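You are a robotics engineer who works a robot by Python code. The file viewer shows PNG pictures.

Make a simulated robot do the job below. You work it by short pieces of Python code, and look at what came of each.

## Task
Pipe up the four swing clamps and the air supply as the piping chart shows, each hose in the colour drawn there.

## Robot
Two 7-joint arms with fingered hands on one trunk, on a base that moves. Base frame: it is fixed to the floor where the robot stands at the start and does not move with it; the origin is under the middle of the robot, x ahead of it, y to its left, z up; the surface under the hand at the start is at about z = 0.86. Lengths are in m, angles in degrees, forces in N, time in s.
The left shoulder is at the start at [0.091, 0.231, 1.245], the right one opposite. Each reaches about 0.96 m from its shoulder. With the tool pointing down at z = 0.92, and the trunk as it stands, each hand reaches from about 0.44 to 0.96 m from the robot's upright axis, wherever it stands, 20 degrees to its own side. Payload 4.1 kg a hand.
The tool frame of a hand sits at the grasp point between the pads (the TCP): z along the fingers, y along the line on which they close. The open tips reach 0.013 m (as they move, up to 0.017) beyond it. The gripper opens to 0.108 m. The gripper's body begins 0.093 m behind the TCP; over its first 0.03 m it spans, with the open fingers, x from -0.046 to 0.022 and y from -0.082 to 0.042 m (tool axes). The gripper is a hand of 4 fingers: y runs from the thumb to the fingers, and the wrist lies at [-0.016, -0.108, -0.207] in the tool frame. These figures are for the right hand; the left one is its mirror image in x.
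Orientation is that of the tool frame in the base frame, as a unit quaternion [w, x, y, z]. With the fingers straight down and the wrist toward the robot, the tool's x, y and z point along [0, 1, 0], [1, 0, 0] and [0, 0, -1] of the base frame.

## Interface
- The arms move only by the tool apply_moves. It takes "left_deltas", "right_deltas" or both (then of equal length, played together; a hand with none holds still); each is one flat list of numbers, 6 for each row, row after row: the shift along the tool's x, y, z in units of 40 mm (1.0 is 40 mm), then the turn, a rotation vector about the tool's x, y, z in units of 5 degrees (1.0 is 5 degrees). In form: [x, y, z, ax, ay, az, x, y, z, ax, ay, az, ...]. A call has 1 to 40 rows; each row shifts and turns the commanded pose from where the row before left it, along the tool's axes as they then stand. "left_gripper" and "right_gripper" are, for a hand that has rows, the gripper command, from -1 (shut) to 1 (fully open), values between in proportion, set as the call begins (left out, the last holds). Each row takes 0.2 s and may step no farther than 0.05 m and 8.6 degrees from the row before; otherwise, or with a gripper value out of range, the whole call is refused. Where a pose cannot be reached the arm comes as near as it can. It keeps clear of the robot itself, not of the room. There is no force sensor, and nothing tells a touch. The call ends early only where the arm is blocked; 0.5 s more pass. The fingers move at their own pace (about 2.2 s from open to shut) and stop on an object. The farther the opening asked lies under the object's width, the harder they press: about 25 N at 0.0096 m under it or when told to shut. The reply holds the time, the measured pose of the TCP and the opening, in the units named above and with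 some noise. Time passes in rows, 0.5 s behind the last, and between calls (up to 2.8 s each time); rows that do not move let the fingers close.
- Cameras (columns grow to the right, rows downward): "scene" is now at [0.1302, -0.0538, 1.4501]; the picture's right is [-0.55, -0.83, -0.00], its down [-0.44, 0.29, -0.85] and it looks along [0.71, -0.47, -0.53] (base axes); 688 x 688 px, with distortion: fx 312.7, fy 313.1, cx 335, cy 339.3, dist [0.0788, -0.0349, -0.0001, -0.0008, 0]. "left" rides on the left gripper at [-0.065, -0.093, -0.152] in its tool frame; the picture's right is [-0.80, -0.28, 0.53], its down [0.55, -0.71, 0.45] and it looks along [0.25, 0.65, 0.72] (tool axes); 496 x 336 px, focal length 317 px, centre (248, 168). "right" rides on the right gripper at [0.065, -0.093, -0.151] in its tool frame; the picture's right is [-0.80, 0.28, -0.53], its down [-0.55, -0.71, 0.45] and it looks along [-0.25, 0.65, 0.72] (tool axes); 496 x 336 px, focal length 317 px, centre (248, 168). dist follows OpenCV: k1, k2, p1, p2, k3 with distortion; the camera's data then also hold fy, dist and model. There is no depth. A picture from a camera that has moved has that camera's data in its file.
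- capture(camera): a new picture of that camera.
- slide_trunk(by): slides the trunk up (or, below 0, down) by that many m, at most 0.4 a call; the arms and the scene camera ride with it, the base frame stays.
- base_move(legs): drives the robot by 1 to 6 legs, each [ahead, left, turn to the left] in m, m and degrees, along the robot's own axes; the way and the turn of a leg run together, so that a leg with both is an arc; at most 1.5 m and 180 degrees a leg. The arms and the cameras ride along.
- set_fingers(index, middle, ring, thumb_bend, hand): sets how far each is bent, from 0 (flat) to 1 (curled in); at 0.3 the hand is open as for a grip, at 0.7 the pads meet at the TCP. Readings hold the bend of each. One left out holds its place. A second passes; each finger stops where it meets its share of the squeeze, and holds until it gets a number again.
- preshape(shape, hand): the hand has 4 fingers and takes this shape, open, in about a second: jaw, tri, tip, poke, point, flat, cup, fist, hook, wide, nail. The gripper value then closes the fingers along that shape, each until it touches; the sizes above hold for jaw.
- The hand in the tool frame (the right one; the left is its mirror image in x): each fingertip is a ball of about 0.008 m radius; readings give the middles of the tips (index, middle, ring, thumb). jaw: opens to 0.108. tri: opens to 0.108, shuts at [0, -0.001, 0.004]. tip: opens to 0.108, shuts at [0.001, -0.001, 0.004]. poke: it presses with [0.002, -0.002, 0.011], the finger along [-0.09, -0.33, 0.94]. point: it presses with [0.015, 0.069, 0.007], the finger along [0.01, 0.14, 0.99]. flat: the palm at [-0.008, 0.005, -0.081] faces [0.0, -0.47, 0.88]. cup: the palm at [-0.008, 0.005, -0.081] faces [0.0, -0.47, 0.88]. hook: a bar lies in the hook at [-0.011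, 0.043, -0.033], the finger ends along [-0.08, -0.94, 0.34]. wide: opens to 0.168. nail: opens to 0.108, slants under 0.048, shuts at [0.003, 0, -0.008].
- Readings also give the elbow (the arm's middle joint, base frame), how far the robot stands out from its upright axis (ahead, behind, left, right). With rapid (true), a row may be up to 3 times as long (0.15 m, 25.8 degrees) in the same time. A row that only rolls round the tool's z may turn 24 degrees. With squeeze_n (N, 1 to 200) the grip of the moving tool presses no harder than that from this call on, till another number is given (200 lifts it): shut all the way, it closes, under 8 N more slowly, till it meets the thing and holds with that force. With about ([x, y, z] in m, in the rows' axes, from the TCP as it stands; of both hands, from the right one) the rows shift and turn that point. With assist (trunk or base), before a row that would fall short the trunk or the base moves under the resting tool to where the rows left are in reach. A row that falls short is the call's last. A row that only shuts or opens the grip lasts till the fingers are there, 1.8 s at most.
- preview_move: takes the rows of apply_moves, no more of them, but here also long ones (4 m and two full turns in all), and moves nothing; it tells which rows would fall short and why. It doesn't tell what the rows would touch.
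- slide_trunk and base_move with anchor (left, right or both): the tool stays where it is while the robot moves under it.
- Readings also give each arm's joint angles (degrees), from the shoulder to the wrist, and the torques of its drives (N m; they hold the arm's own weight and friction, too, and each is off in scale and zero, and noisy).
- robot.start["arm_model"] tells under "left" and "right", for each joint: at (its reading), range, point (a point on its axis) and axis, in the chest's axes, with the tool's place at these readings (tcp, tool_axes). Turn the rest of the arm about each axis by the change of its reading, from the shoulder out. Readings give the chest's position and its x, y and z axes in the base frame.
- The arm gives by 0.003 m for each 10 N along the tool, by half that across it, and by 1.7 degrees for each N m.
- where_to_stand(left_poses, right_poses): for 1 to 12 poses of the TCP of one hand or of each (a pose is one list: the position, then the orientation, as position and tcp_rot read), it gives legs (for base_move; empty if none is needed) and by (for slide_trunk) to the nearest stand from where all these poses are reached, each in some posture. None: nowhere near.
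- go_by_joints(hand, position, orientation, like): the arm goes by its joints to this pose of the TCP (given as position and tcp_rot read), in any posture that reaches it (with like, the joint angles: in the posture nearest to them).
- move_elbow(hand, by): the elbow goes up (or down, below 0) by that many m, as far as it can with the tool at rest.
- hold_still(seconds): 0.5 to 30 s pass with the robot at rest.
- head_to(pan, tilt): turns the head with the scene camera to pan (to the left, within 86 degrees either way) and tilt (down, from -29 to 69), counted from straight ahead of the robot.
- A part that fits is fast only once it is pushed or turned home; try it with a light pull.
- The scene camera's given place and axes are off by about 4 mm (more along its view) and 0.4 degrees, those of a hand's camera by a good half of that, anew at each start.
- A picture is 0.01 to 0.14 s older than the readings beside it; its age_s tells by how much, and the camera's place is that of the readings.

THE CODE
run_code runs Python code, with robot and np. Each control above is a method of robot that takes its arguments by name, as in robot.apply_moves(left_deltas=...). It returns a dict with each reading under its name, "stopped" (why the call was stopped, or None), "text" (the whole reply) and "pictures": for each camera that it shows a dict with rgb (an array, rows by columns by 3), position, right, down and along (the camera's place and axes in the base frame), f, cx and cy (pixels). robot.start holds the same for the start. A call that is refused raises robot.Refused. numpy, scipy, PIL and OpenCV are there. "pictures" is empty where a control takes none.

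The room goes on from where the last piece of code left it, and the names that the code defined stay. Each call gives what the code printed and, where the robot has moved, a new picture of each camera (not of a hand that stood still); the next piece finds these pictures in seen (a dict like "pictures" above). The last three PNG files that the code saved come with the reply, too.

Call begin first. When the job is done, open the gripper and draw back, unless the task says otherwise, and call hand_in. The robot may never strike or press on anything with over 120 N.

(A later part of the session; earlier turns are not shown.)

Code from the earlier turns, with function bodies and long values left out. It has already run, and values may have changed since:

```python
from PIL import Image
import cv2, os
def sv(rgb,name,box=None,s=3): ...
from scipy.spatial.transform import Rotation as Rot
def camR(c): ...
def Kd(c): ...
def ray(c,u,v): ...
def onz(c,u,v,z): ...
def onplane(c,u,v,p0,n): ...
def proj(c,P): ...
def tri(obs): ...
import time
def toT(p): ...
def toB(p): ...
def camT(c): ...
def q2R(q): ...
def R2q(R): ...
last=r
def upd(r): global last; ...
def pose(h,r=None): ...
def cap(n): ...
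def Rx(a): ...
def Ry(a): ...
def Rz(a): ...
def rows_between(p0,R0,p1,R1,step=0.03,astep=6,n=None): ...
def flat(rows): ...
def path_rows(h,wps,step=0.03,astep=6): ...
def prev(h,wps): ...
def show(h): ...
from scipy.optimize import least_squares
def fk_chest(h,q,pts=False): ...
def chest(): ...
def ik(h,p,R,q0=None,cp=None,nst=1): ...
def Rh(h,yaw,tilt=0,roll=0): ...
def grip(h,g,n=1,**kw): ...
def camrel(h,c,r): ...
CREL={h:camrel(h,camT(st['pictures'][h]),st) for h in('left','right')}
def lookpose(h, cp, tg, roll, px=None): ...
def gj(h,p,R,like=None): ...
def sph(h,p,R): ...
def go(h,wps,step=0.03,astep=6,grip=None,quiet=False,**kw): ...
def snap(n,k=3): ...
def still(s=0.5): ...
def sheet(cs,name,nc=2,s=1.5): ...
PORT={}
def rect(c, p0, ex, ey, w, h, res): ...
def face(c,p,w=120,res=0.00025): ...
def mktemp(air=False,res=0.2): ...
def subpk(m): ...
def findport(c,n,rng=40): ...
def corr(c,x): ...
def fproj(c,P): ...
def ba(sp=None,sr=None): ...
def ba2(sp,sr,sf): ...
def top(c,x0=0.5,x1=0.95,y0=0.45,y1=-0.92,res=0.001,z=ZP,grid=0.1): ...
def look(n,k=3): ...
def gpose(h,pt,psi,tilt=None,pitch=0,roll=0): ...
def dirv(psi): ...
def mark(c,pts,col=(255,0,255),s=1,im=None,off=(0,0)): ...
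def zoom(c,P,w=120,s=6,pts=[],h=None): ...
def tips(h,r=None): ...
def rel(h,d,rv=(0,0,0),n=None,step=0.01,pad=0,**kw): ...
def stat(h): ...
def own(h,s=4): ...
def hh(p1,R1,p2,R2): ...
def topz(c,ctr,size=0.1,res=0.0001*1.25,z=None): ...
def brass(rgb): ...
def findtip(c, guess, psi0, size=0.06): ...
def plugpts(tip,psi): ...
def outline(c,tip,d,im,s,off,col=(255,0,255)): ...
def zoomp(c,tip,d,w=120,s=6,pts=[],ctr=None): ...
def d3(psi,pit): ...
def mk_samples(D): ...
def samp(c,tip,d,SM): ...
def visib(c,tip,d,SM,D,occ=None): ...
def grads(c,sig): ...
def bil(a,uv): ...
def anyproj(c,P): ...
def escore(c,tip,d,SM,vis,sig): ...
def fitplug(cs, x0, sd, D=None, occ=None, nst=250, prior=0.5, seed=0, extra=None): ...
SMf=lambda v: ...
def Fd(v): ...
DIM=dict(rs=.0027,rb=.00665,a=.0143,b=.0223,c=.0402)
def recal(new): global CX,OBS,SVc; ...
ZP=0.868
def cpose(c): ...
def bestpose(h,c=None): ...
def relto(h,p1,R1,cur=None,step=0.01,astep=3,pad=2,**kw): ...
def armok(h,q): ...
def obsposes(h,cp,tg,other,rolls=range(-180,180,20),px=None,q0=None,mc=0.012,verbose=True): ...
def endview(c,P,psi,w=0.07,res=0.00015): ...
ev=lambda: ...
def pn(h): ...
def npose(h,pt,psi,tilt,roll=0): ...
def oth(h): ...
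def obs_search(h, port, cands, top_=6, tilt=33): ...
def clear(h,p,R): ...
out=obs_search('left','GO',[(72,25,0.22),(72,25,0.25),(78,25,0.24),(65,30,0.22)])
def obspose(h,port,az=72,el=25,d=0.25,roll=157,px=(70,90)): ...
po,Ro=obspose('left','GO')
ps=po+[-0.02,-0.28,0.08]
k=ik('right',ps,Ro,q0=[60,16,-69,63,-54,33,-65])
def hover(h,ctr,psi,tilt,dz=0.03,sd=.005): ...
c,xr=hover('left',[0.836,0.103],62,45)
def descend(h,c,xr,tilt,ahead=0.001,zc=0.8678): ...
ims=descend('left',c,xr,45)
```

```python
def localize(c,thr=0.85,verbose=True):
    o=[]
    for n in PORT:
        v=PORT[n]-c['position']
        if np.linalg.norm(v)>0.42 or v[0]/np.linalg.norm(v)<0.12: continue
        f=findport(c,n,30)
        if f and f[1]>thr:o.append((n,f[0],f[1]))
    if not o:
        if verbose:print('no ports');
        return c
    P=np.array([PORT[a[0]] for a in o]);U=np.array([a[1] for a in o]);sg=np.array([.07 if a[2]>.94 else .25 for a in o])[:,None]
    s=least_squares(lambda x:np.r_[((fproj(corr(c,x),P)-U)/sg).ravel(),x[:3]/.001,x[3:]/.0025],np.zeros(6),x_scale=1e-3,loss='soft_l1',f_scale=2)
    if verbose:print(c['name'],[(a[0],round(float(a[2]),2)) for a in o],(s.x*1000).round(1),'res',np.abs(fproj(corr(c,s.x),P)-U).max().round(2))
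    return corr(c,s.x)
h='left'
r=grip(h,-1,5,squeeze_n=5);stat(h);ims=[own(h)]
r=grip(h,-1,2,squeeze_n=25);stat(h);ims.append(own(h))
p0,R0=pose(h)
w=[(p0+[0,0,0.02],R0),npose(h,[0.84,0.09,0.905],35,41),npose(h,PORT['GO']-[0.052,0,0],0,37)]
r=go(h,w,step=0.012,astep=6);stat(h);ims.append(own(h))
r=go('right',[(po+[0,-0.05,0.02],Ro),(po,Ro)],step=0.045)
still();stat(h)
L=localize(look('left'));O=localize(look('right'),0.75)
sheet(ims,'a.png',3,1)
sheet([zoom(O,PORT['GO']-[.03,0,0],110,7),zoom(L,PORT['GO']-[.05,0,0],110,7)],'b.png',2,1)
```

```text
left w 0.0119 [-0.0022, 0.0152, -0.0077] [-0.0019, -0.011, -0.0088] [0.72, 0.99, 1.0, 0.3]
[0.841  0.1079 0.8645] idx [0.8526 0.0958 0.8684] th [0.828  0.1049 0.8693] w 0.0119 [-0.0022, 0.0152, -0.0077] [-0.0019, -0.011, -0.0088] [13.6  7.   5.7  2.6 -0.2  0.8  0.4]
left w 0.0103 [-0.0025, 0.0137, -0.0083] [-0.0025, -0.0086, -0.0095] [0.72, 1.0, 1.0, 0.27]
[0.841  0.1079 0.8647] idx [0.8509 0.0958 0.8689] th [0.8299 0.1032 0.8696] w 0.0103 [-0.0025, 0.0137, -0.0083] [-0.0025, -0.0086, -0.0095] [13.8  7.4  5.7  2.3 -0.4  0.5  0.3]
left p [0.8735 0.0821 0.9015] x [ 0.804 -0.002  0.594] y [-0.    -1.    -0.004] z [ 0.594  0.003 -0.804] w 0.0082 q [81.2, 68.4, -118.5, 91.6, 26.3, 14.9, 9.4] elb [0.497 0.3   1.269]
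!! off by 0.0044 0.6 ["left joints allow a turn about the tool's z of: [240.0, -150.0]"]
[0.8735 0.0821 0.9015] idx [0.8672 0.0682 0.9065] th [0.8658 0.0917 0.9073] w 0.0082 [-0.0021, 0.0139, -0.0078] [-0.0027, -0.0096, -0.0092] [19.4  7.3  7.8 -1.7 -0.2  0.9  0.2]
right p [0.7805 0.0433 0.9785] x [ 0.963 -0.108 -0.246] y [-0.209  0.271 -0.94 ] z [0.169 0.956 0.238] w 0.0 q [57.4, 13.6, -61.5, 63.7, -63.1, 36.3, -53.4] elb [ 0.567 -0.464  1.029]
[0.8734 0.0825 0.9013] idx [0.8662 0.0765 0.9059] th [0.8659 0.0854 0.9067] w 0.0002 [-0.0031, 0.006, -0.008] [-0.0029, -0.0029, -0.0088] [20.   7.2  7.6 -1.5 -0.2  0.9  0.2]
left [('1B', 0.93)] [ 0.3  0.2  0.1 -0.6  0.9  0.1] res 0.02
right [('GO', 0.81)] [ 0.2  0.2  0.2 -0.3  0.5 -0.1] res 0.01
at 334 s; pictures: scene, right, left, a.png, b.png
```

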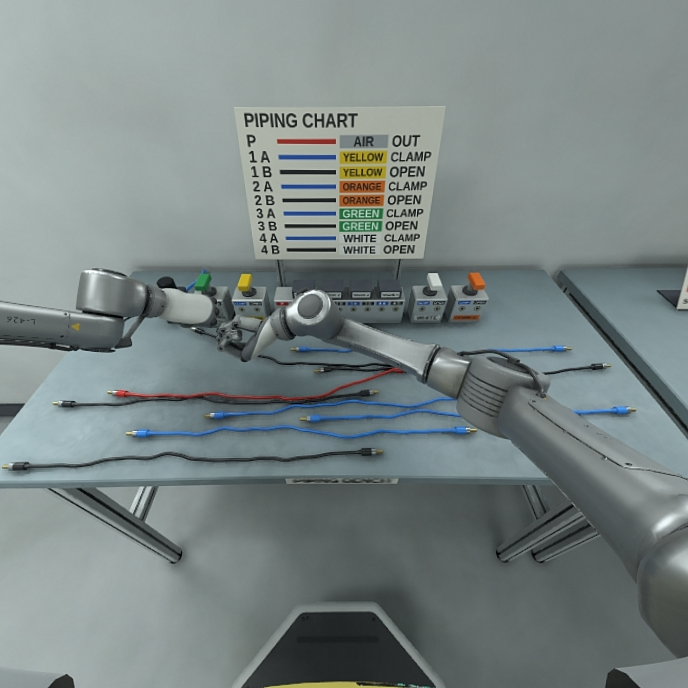

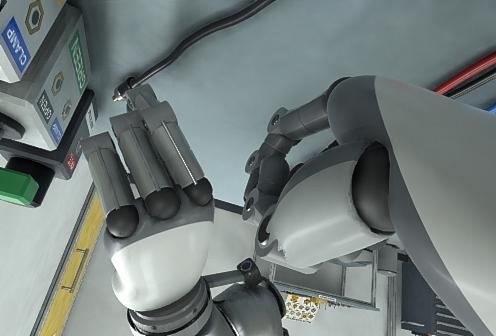

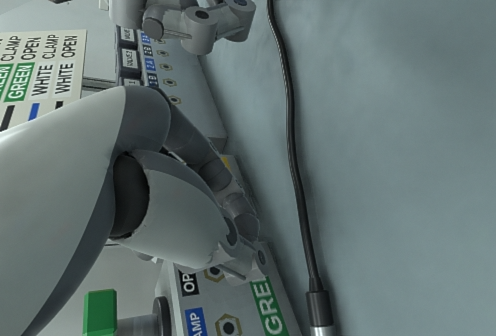

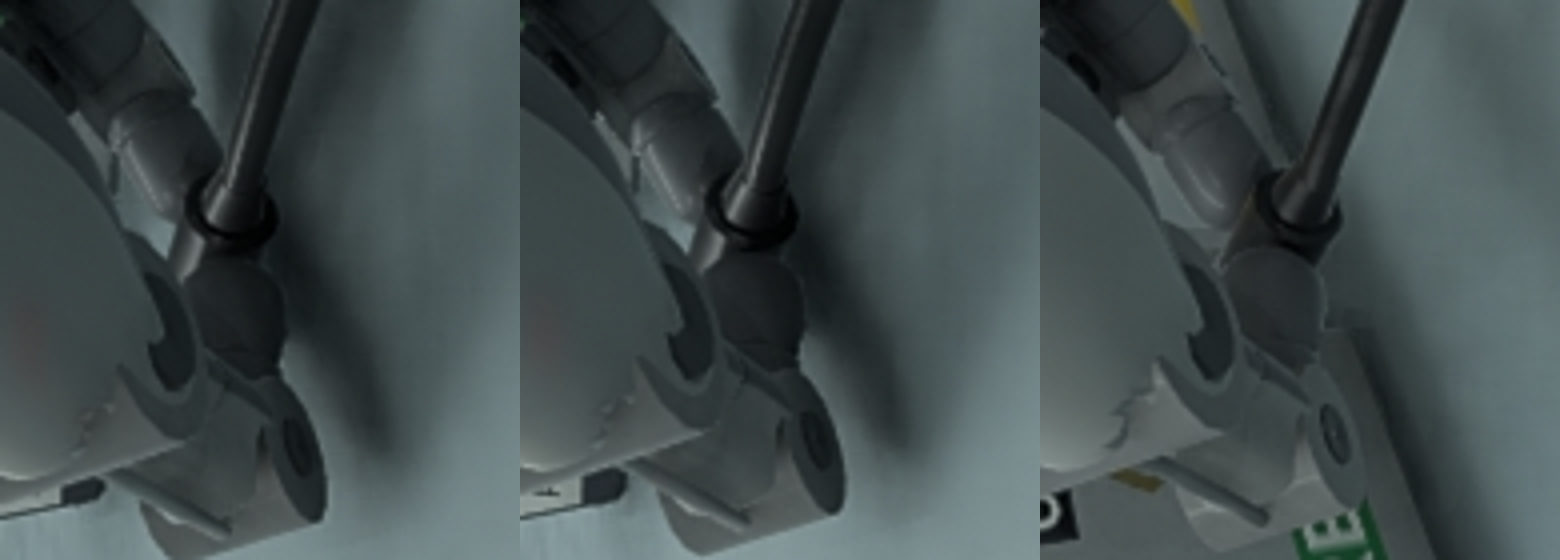

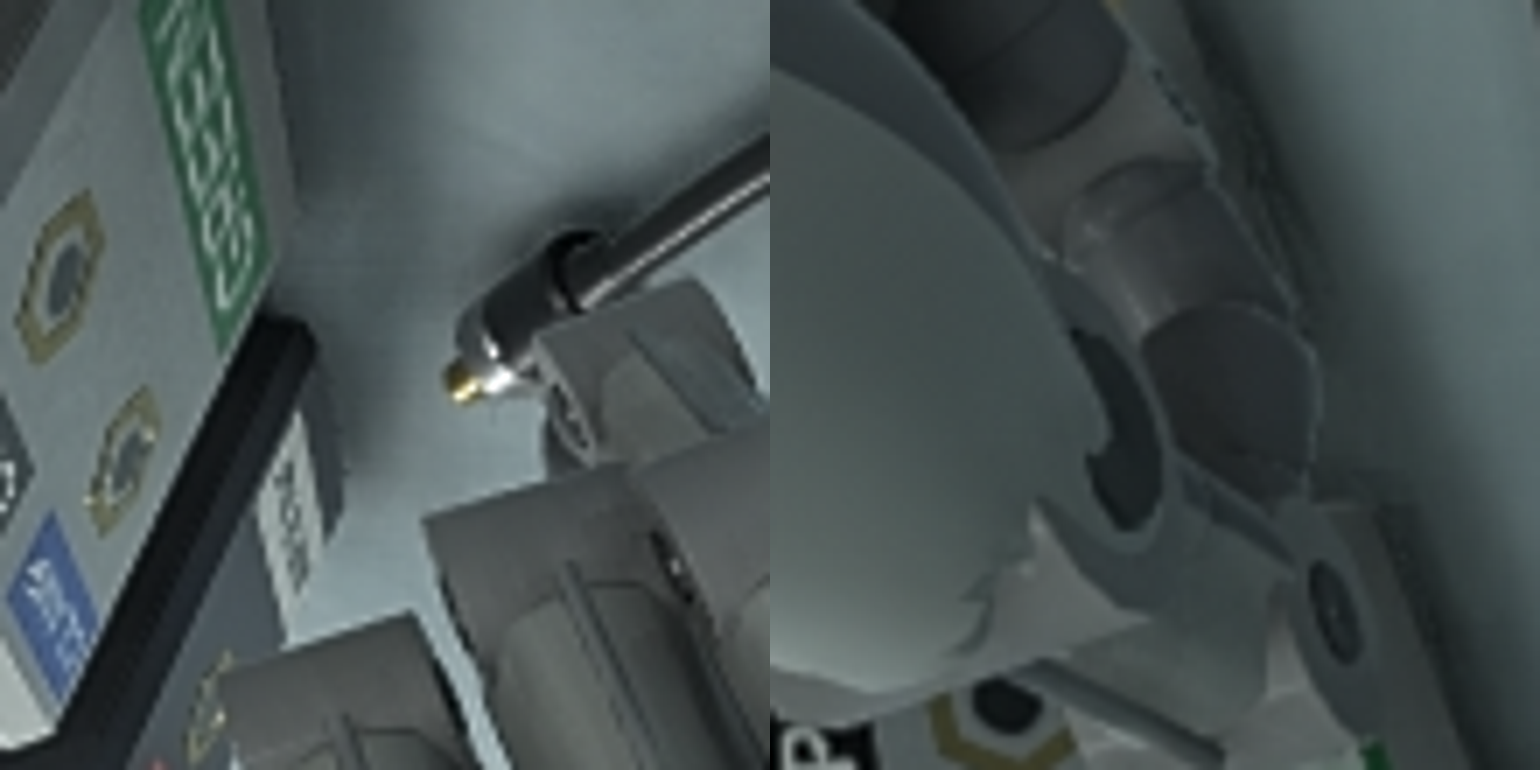

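```python
r=go('right',[(po+[-0.02,-0.2,0.09],Ro)],step=0.04)
r=grip('left',-0.5,3,squeeze_n=5)
r=go('left',[([0.80,0.1,0.98],Rh('left',60,25)),([0.74,0.1,1.03],Rh('left',10,10))])
def base_to(X,Y,hd=0):
    x,y,a=last['robot x, y, heading'];b=toT([x,y,0]);a=a+20.9
    d=Rz(-a)@np.array([X-b[0],Y-b[1],0]);legs=[[float(d[0]),float(d[1]),0]]
    if abs(hd-a)>2: legs.append([0,0,float(hd-a)])
    r=upd(robot.base_move(legs=legs));x,y,a=r['robot x, y, heading'];print('base',toT([x,y,0])[:2],round(a+20.9,1));return r
r=base_to(0.146,-0.03);still()
L=localize(look('left'));O=localize(look('right'),.75)
S=look('scene');Image.fromarray(top(S)).save('b.png')
```

```text
right p [ 0.7563 -0.1586  1.0691] x [ 0.965 -0.108 -0.24 ] y [-0.205  0.266 -0.942] z [0.165 0.958 0.234] w 0.0 q [52.7, 42.7, -55.0, 91.6, -58.9, 42.9, -46.5] elb [ 0.531 -0.651  1.079]
left w 0.0265 [-0.001, 0.0202, -0.007] [0.0, -0.0219, -0.0087] [0.68, 0.93, 0.95, 0.28]
left p [0.7403 0.1029 1.0289] x [0.174 0.984 0.024] y [ 0.968 -0.176  0.18 ] z [ 0.182 -0.008 -0.983] w 0.0265 q [62.7, 90.8, -79.1, 134.0, 32.3, -46.8, 76.2] elb [0.361 0.376 1.289]
base [ 0.1464 -0.0326] 0.3
left [('AIR', 0.92), ('GC', 0.96)] [-0.4 -0.4  0.   1.  -0.9 -0.1] res 0.06
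right [('GC', 0.82)] [-0.9 -0.5 -0.7  1.4 -2.1 -0.2] res 0.04
at 344 s; pictures: scene, right, left, b.png
```

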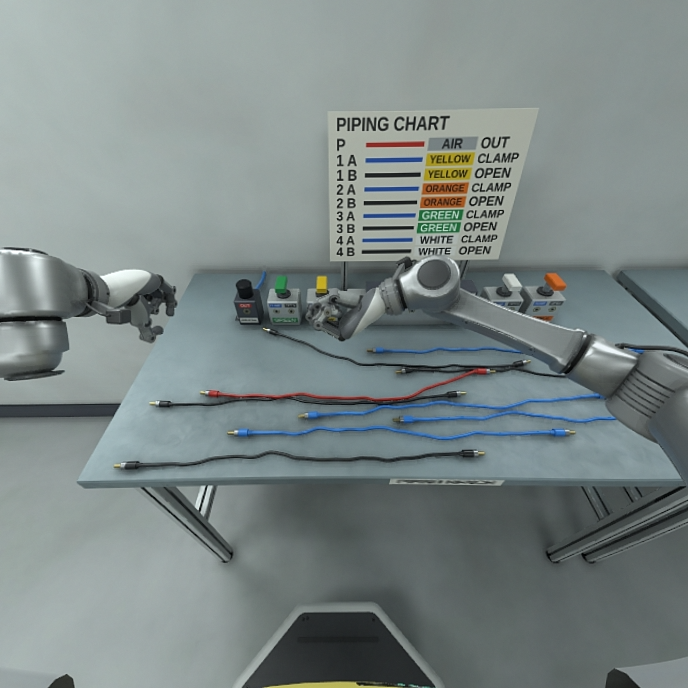

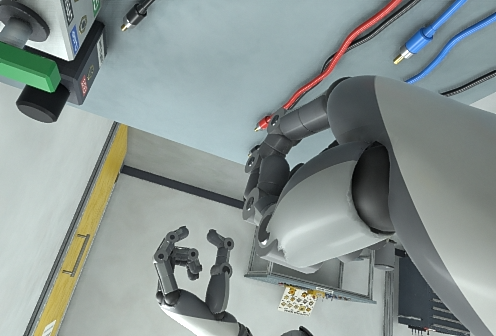

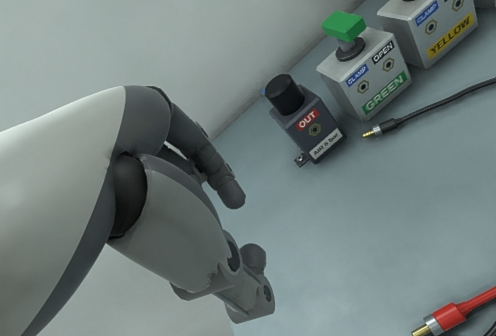

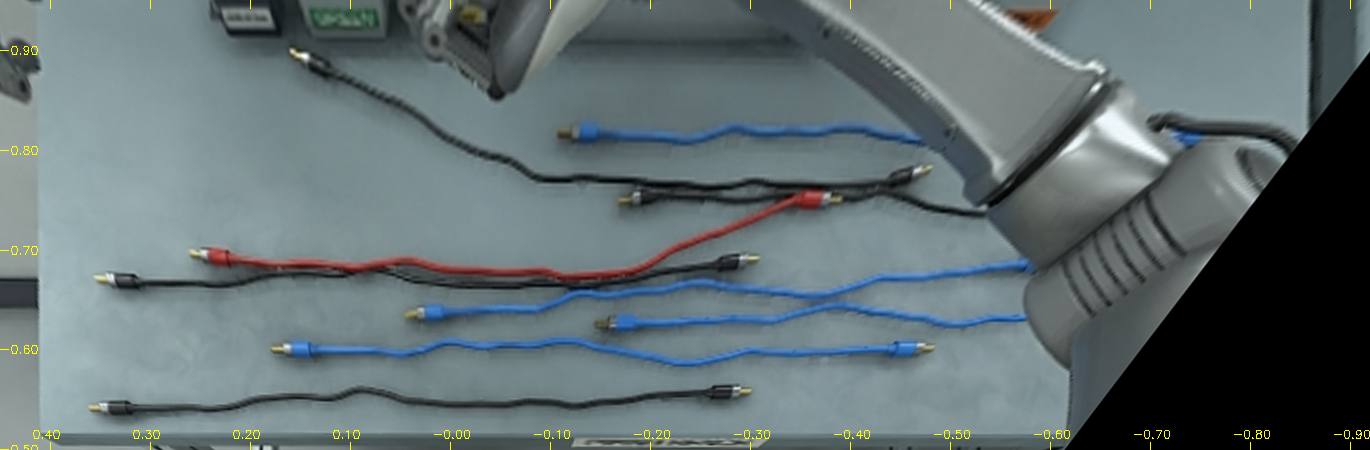

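```python
def hover(h,ctr,psi,tilt,dz=0.03,sd=.005,off=True):
    o=(dirv(psi)*0.012+Rz(psi)@np.array([0,0.012 if h=='left' else -0.012,0]))*off
    p,R=npose(h,np.r_[ctr[:2],ZP+dz]+o,psi,tilt)
    p0,R0=pose(h);zz=max(p0[2],p[2]+0.04)
    r=go(h,[(np.r_[p0[:2],zz],R0),(np.r_[p[:2],zz],R),(p,R)]);still()
    c=look(h);x,tip,d,q=fitplug([c],np.r_[ctr[0],ctr[1],ZP,psi,0],[sd,sd,0,6,0],nst=600);print(x,q)
    Image.fromarray(zoomp(c,tip,d,200,4,tips(h))).save('a.png')
    return c,x
c,xr=hover('left',[0.692,0.231],82,5)
po,Ro=obspose('left','AIR',az=72,el=20,d=0.26)
print(clear('right',po,Ro),ik('right',po,Ro),hh(*npose('left',PORT['AIR']-[0.04,0,0.01],0,30),po,Ro))
```

```text
left p [0.6812 0.2468 0.8902] x [0.141 0.986 0.084] y [ 0.99  -0.141 -0.001] z [ 0.011  0.084 -0.996] w 0.0265 q [53.4, 76.7, -86.0, 134.4, 20.5, -61.7, 83.8] elb [0.414 0.543 1.205]
[ 0.6953  0.2318  0.868  79.5289  0.    ] [np.float64(0.41)]
[0.023 0.049 0.131] (np.float64(0.0), array([ 51.,  24., -62.,  72., -51.,  36., -67.]), np.float64(47.0), array([ 0.54, -0.35,  1.02])) 0.035
at 347 s; pictures: scene, left, a.png
```

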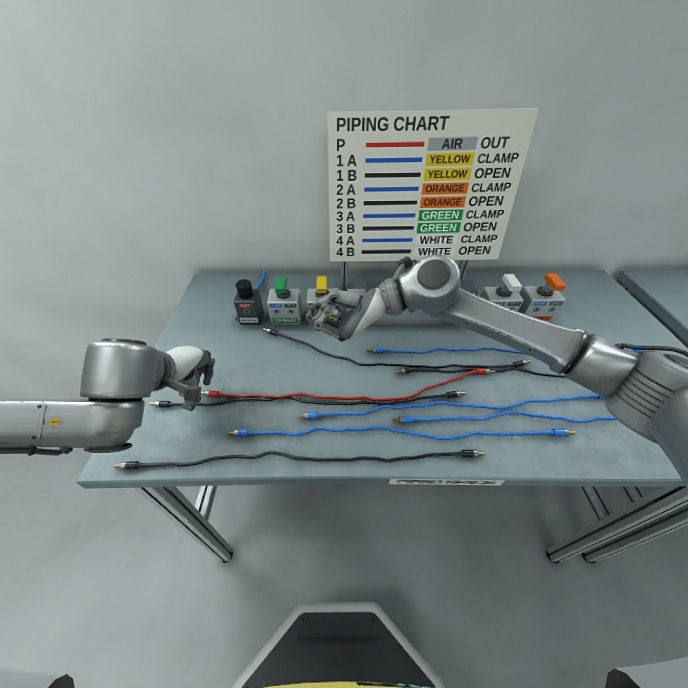

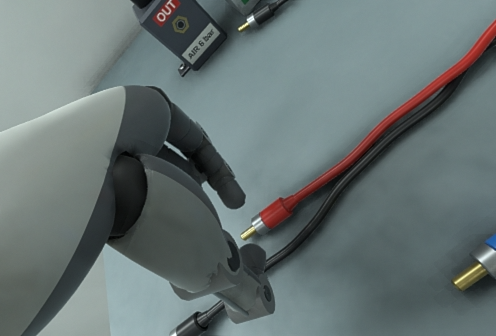

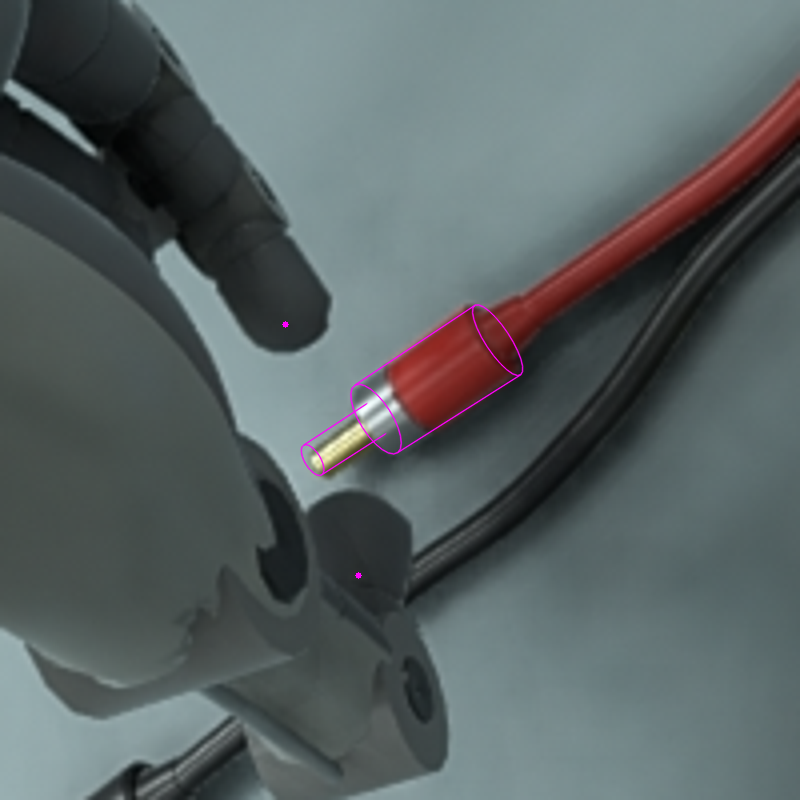

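```python
def go2(wl,wr,step=0.02,astep=6,stepo=0.04,h='left',pad=1):
    A=path_rows('left',wl,step if h=='left' else stepo,astep);B=path_rows('right',wr,step if h=='right' else stepo,astep)
    n=max(len(A),len(B));z=[np.zeros(6)]
    A=A+z*(n-len(A)+pad) if h=='left' else z*(n-len(A))+A+z*pad
    B=B+z*(n-len(B)+pad) if h=='right' else z*(n-len(B))+B+z*pad
    assert n+pad<=40
    return upd(robot.apply_moves(left_deltas=flat(A),right_deltas=flat(B)))
h='left'
r=go('right',[(po+[-0.01,-0.16,0.04],Ro)],step=0.04)
r=grip(h,-0.58,2)
c=look(h)
ims=descend(h,c,xr,5,zc=0.8675)
r=grip(h,-1,5,squeeze_n=5);stat(h);ims.append(own(h))
r=grip(h,-1,1,squeeze_n=25);stat(h);ims.append(own(h))
r=rel(h,[0,0,0.016],step=0.008);stat(h);ims.append(own(h))
w=[npose(h,[0.79,0.215,0.893],50,22),npose(h,PORT['AIR']-[0.052,0,0.011],0,30)]
r=go2(w,[(po,Ro)]);stat(h);ims.append(own(h))
L=localize(look('left'));O=localize(look('right'),0.7)
sheet(ims,'a.png',3,1)
def sideview(c,P,w=0.08,res=0.0001): 
    n=int(w/res);return rect(c,P,[1,0,0],[0,0,-1],n,int(n*.8),res)
sheet([sideview(O,PORT['AIR']-[.035,0,0])],'b.png',1,1)
```

```text
right p [ 0.7658 -0.0185  1.0132] x [ 0.97  -0.087 -0.225] y [-0.183  0.342 -0.922] z [0.157 0.936 0.316] w 0.0 q [42.2, 41.4, -49.5, 86.3, -53.2, 47.5, -63.3] elb [ 0.489 -0.473  1.026]
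left w 0.0236 [-0.002, 0.0186, -0.0064] [0.0, -0.0203, -0.0086] [0.7, 0.93, 0.95, 0.3]
[0.6973 0.2365 0.8679] idx [0.7152 0.2307 0.8741] th [0.6772 0.2395 0.8765] w 0.0229 [-0.002, 0.0186, -0.0064] [0.0, -0.0203, -0.0086] [13.6  9.2  7.7  3.  -1.6  0.4  0.2]
[ 0.6942  0.2311  0.868  81.4167  0.    ] [np.float64(0.22)]
[0.6968 0.2364 0.8608] idx [0.7146 0.2306 0.8695] th [0.6767 0.2393 0.8694] w 0.0244 [-0.0017, 0.0186, -0.0089] [0.0, -0.0203, -0.0086] [11.   8.2  5.5  2.3 -0.9  0.4  0.2]
left w 0.0083 [-0.003, 0.011, -0.0067] [-0.0015, -0.0153, -0.0089] [0.73, 0.99, 1.0, 0.27]
[0.6963 0.2366 0.8606] idx [0.7065 0.231  0.867 ] th [0.6809 0.2371 0.8693] w 0.0083 [-0.003, 0.011, -0.0067] [-0.0015, -0.0153, -0.0089] [11.4  8.2  6.   2.1 -1.2  0.5  0.2]
left w 0.0085 [-0.0033, 0.0096, -0.0077] [-0.0008, -0.0148, -0.0088] [0.73, 1.0, 1.0, 0.27]
[0.6962 0.236  0.8612] idx [0.7049 0.2303 0.8686] th [0.6814 0.2371 0.8699] w 0.0085 [-0.0033, 0.0096, -0.0077] [-0.0008, -0.0148, -0.0088] [11.5  8.   6.5  2.1 -1.4  0.5  0.2]
[0.6976 0.2364 0.8753] idx [0.7063 0.2307 0.8827] th [0.6845 0.2366 0.8846] w 0.0085 [-0.0033, 0.0096, -0.0077] [-0.0013, -0.0129, -0.0095] [14.   9.   7.7  2.6 -1.7  0.4  0.2]
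[0.8741 0.1976 0.8929] idx [0.8674 0.188  0.898 ] th [0.8682 0.2105 0.9004] w 0.0084 [-0.0033, 0.0096, -0.0077] [-0.0013, -0.0129, -0.0095] [21.5  5.5  7.3 -1.9 -0.4  0.9  0.2]
no ports
no ports
at 360 s; pictures: scene, right, left, a.png, b.png
```

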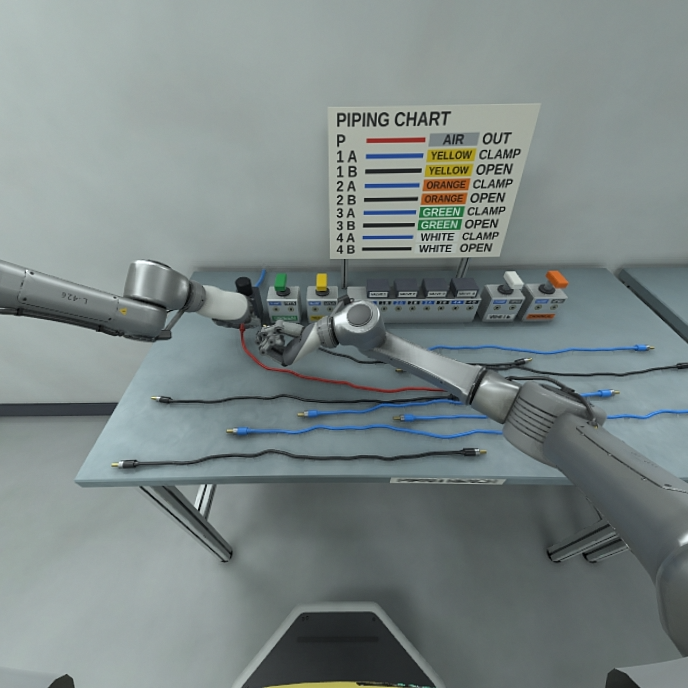

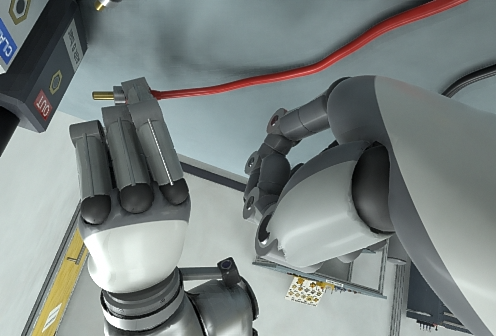

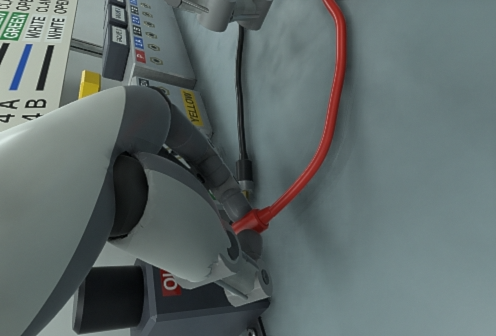

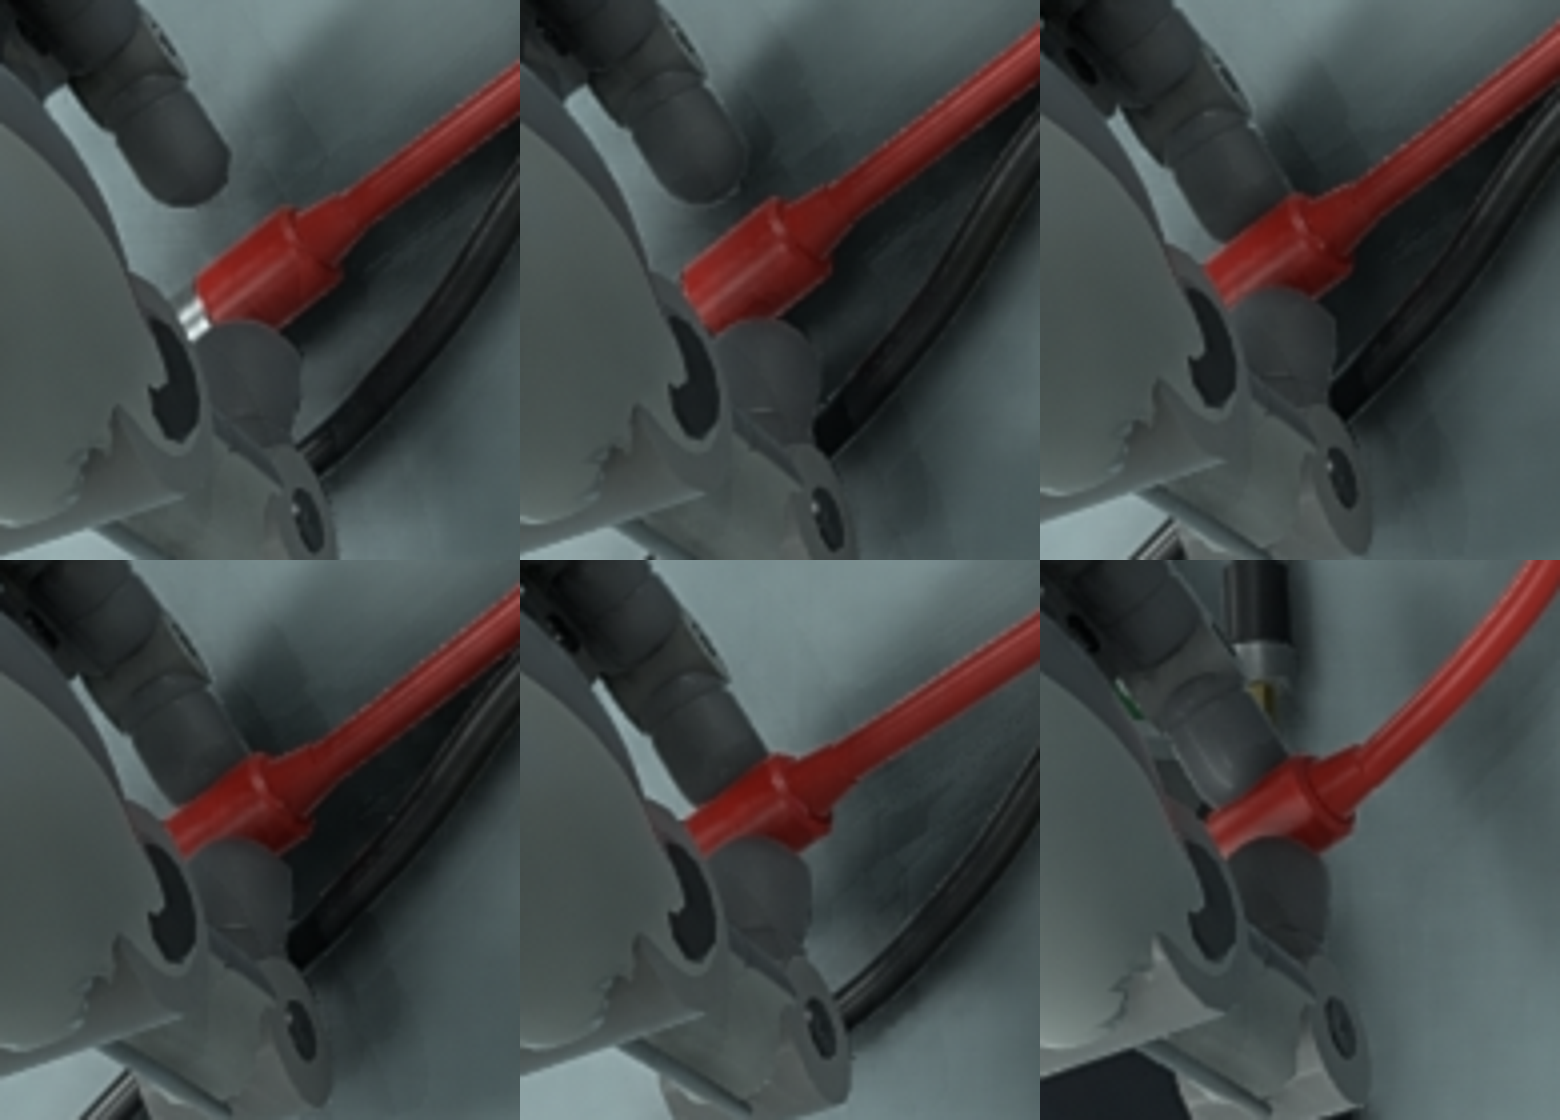

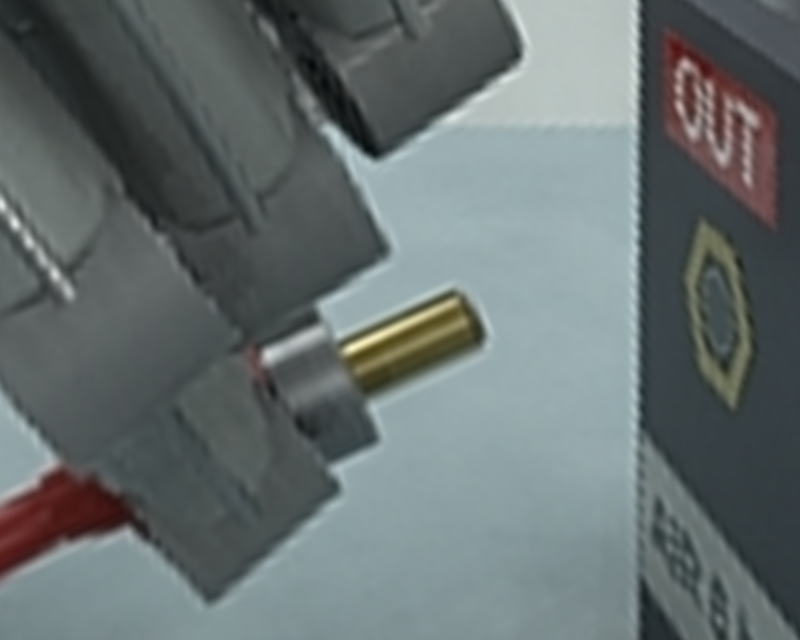

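```python
def mkhex(res=0.2):
    a=np.arange(-50,51)*res;X,Y=np.meshgrid(a,a)
    hx=np.max([np.abs(X*np.cos(t)+Y*np.sin(t)) for t in np.radians([90,30,150])],0)
    return cv2.GaussianBlur(((hx<7.8)&(hx>5.3)).astype(np.float32),(0,0),4.5)
TH_=mkhex()
def findhex(c,n,rng=25):
    p=PORT[n];uv=proj(c,p);H,W=c['rgb'].shape[:2]
    if np.dot(p-c['position'],c['along'])<0.03 or not(10<uv[0]<W-10 and 10<uv[1]<H-10): return None
    v=p-c['position'];k=np.linalg.norm(v)/v[0]
    rng=int(min(70,max(rng,12*k)))
    a=face(c,p,101+2*rng,0.0002).astype(np.float32);g=(a[...,0]+a[...,1])/2-a[...,2];g=np.where(np.abs(a[...,0]-a[...,1])>25,np.median(g),g).astype(np.float32)
    m=cv2.matchTemplate(g,TH_,cv2.TM_CCOEFF_NORMED);i,j,s=subpk(m)
    q=p+np.array([0,-(i-rng)*.0002,-(j-rng)*.0002])
    return proj(c,q),s,q
def localize(c,thr=0.88,verbose=True,skip=()):
    o=[]
    for n in PORT:
        v=PORT[n]-c['position']
        if n in skip or np.linalg.norm(v)>0.42 or v[0]/np.linalg.norm(v)<0.12: continue
        f=findport(c,n,30)
        if f and f[1]>thr:o.append((n,f[0],f[1],.07 if f[1]>.94 else .2));continue
        f=findhex(c,n)
        if f and f[1]>0.68:o.append((n,f[0],f[1],.2 if f[1]>.8 else .4))
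    if not o:
        if verbose:print(c['name'],'no ports')
        return c
    P=np.array([PORT[a[0]] for a in o]);U=np.array([a[1] for a in o]);sg=np.array([a[3] for a in o])[:,None]
    s=least_squares(lambda x:np.r_[((fproj(corr(c,x),P)-U)/sg).ravel(),x[:3]/.0009,x[3:]/.0025],np.zeros(6),x_scale=1e-3,loss='soft_l1',f_scale=2)
    if verbose:print(c['name'],[(a[0],round(float(a[2]),2)) for a in o],(s.x*1000).round(1),'res',np.abs(fproj(corr(c,s.x),P)-U).max().round(2))
    return corr(c,s.x)
_mk=mk_samples
def mk_samples(D):
    L=[(s,.0041-(s-.0402)/.008*.0011,sg,0,1) for sg in(0,180) for s in np.linspace(.0415,.0475,6)]
    return np.r_[_mk(D),np.array(L)]
def inhand(h,cs,x0=None,sd=(.002,.002,.002,5,7),nst=200):
    a,b=tips(h);mid=(a+b)/2;R=pose(h)[1]
    if x0 is None:
        d=-R[:,0]*(1 if h=='right' else -1);x0=np.r_[mid-[0,0,.0015],np.degrees(np.arctan2(d[1],d[0])),np.degrees(np.arcsin(d[2]))-3]
    SM=mk_samples(DIM)
    def occ(P,c): return (SM[:,0]<0.033) if c['name']==h else (SM[:,0]>0.0225)
    def extra(x,tip,d):
        e=mid-tip;e=e-d*(e@d);return 0.5*((e@R[:,1])/.0012)**2+0.5*(np.linalg.norm(e)/.004)**2
    x,tip,d,q=fitplug(cs,x0,sd,occ=occ,nst=nst,extra=extra,prior=.3)
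    e=mid-tip;s=-(e@d);e=e+d*s
    print('tip',tip,'psi %.1f pit %.1f'%(x[3],x[4]),q,'pinch s %.4f'%s,'off',(e*1000).round(1))
    return x,tip,d
L=localize(L);O=localize(O)
t0=time.time();x,tip,d=inhand('left',[L,O]);print(time.time()-t0,tip-PORT['AIR'])
sheet([zoomp(O,tip,d,90,8,[PORT['AIR']],ctr=tip),zoomp(L,tip,d,90,8)],'a.png',2,1)
```

```text
left no ports
right no ports
tip [0.8934 0.2    0.9106] psi 1.8 pit 25.6 [np.float64(0.37), np.float64(0.41)] pinch s 0.0280 off [-0.3  0.   0.7]
1.1835289001464844 [-0.026   0.0027 -0.0003]
at 360 s; pictures: a.png
```

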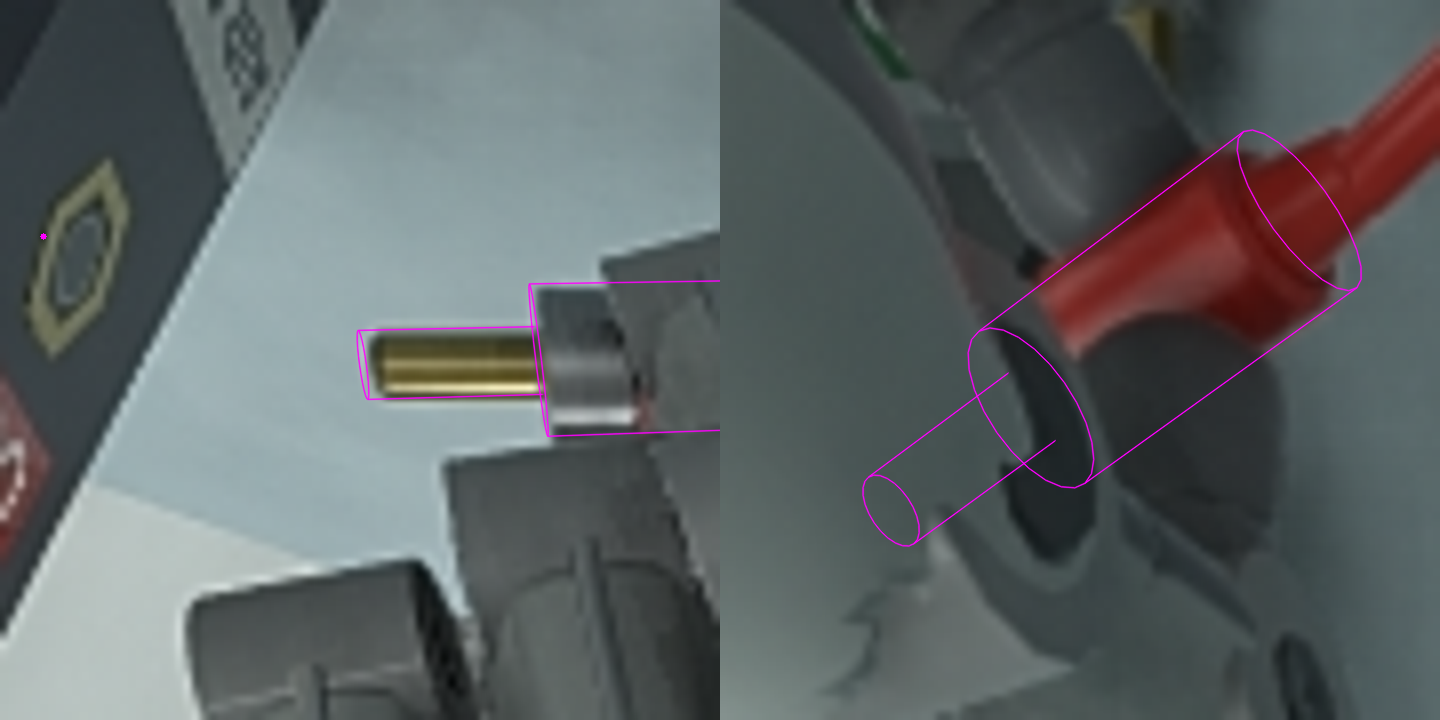

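```python
def portpatch(c,n,S=3,rng=9):
    p=PORT[n];uv=fproj(c,p);H,W=c['rgb'].shape[:2]
    if np.dot(p-c['position'],c['along'])<0.03 or not(8<uv[0]<W-8 and 8<uv[1]<H-8): return None
    cor=fproj(c,p+np.array([[0,a,b] for a in(-.0105,.0105) for b in(-.0095,.0095)]));hw=np.ceil(np.abs(cor-uv).max(0)).astype(int)
    U,V=np.meshgrid(uv[0]+np.arange(-hw[0]*S,hw[0]*S+1)/S,uv[1]+np.arange(-hw[1]*S,hw[1]*S+1)/S)
    D=np.stack([(U-c['cx'])/c['f'],(V-c['cy'])/c['f'],np.ones_like(U)],-1)@camR(c).T
    Q=c['position']+D*((p[0]-c['position'][0])/D[...,:1])-p;X=Q[...,1]*1000;Y=Q[...,2]*1000
    hx=np.max([np.abs(X*np.cos(t)+Y*np.sin(t)) for t in np.radians([90,30,150])],0)
    ring=((hx<7.8)&(hx>5.3)).astype(np.float32);mask=(hx<9.6).astype(np.float32)
    U,V=np.meshgrid(uv[0]+np.arange(-(hw[0]+rng)*S,(hw[0]+rng)*S+1)/S,uv[1]+np.arange(-(hw[1]+rng)*S,(hw[1]+rng)*S+1)/S)
    a=cv2.remap(c['rgb'],U.astype(np.float32),V.astype(np.float32),cv2.INTER_CUBIC,borderMode=cv2.BORDER_REPLICATE).astype(np.float32)
    yel=np.minimum(a[...,0],a[...,1])-a[...,2];lum=a.mean(2)
    m1=cv2.matchTemplate(yel,cv2.GaussianBlur(ring,(0,0),1.2*S),cv2.TM_CCOEFF_NORMED,mask=mask)
    m2=cv2.matchTemplate(lum,cv2.GaussianBlur(ring,(0,0),0.6*S),cv2.TM_CCOEFF_NORMED,mask=mask*(np.hypot(X,Y)>4.4).astype(np.float32))
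    m=np.nan_to_num(0.6*m1+0.4*np.abs(m2),nan=0,posinf=0,neginf=0);i,j,s=subpk(m)
    return uv+np.array([i/S-rng,j/S-rng]),s
def portobs(c,skip=(),maxd=0.42):
    o=[]
    for n in PORT:
        v=PORT[n]-c['position']
        if n in skip or np.linalg.norm(v)>maxd or v[0]/np.linalg.norm(v)<0.12: continue
        f=findport(c,n,30)
        if f and f[1]>.92:o.append((n,f[0],f[1],.07));continue
        f=portpatch(c,n)
        if f and f[1]>0.62:o.append((n,f[0],f[1],.15 if f[1]>.75 else .4))
    return o
def localize(c,verbose=True,skip=()):
    o=portobs(c,skip)
    if not o:
        if verbose:print(c['name'],'no ports')
        return c
    P=np.array([PORT[a[0]] for a in o]);U=np.array([a[1] for a in o]);sg=np.array([a[3] for a in o])[:,None]
    s=least_squares(lambda x:np.r_[((fproj(corr(c,x),P)-U)/sg).ravel(),x[:3]/.0012,x[3:]/.0025],np.zeros(6),x_scale=1e-3,loss='soft_l1',f_scale=2)
    d=corr(c,s.x);d['obs']=o
    if verbose:print(c['name'],[(a[0],round(float(a[2]),2)) for a in o],(s.x*1000).round(1),'res',np.abs(fproj(d,P)-U).max().round(2))
    return d
print([(n,portpatch(O,n),fproj(O,PORT[n])) for n in('AIR','GC')],O['age_s'],O['position'],pose('right')[0]+pose('right')[1]@CREL['right'][0])
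L1=localize(L);O1=localize(O)
x,tip,d=inhand('left',[L1,O1]);print(tip-PORT['AIR'])
sheet([zoomp(O1,tip,d,90,8,[PORT['AIR']],ctr=tip),zoomp(L1,tip,d,90,8)],'a.png',2,1)
```

```text
[('AIR', (array([55.4774, 81.8307]), np.float32(0.9342943)), array([50.9139, 79.0339])), ('GC', None, array([13.1158,  0.5369]))] 0.039 [ 0.8309 -0.0326  1.0018] [ 0.8316 -0.0327  1.0008]
left no ports
right [('AIR', 0.93)] [-1.7 -1.1 -1.3  1.3 -2.1  0.2] res 0.01
tip [0.8962 0.1993 0.91  ] psi 2.0 pit 25.0 [np.float64(0.45), np.float64(0.42)] pinch s 0.0303 off [-1.   0.9  2. ]
[-0.0231  0.002  -0.0009]
at 360 s; pictures: a.png
```

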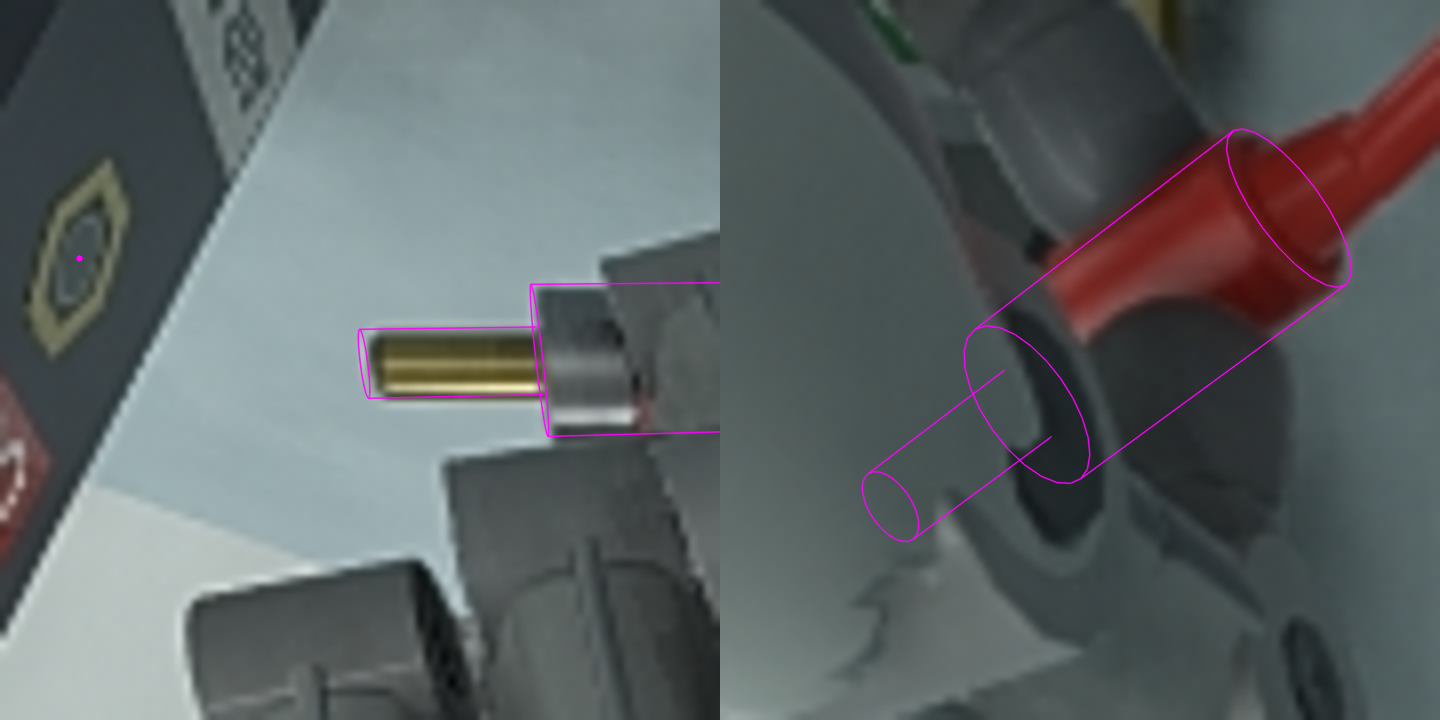

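```python
def mv(h,d=(0,0,0),rv=(0,0,0),about=None,n=None,step=0.006,astep=4,pad=1,**kw):
    p,R=pose(h);dR=Rot.from_rotvec(np.radians(np.array(rv,float))).as_matrix();d=np.array(d,float)
    a=sum(tips(h))/2 if about is None else np.array(about)
    n=n or max(1,int(np.ceil(max(np.linalg.norm(d)/step,np.linalg.norm(rv)/astep))))
    rows=[];pp,RR=p,R
    for i in range(1,n+1):
        dRi=Rot.from_rotvec(np.radians(np.array(rv,float))*i/n).as_matrix();p1=a+d*i/n+dRi@(p-a);R1=dRi@R
        rows+=rows_between(pp,RR,p1,R1,n=1);pp,RR=p1,R1
    return upd(robot.apply_moves(**{h+'_deltas':flat(rows+[np.zeros(6)]*pad)},**kw))
def measure(h,port,x0=None,sd=(.002,.002,.002,5,7),verbose=False):
    A=localize(look(h,2),verbose);B=localize(look(oth(h),2),verbose)
    x,tip,d=inhand(h,[A,B],x0,sd);print('t',last['t'],'w',last[h+'_grip_width'],'err',((tip-PORT[port])*1000).round(1),[len(c.get('obs',[])) for c in(A,B)])
    im=np.hstack([zoomp(B,tip,d,80,5,[PORT[port]],ctr=tip-d*.005),zoomp(A,tip,d,80,5,ctr=tip-d*.03)])
    return x,tip,d,im,A,B
ims=[]
r=mv('left',rv=[0,10,0]);m=measure('left','AIR',sd=(.002,.002,.002,5,10));ims.append(m[3])
r=mv('left',rv=[0,-15,0]);m=measure('left','AIR',sd=(.002,.002,.002,5,10));ims.append(m[3])
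sheet(ims,'a.png',1,1.2)
```

```text
tip [0.8975 0.1992 0.9056] psi -1.0 pit 14.3 [np.float64(0.47), np.float64(0.36)] pinch s 0.0305 off [-0.8 -0.4  3.1]
t 361.5 w 0.0084 err [-21.9   1.8  -5.3] [0, 1]
tip [0.8949 0.2002 0.9123] psi 1.0 pit 29.7 [np.float64(0.43), np.float64(0.42)] pinch s 0.0309 off [-1.9 -0.3  3.4]
t 363.1 w 0.0074 err [-24.5   2.8   1.4] [0, 1]
at 363 s; pictures: scene, left, a.png
```

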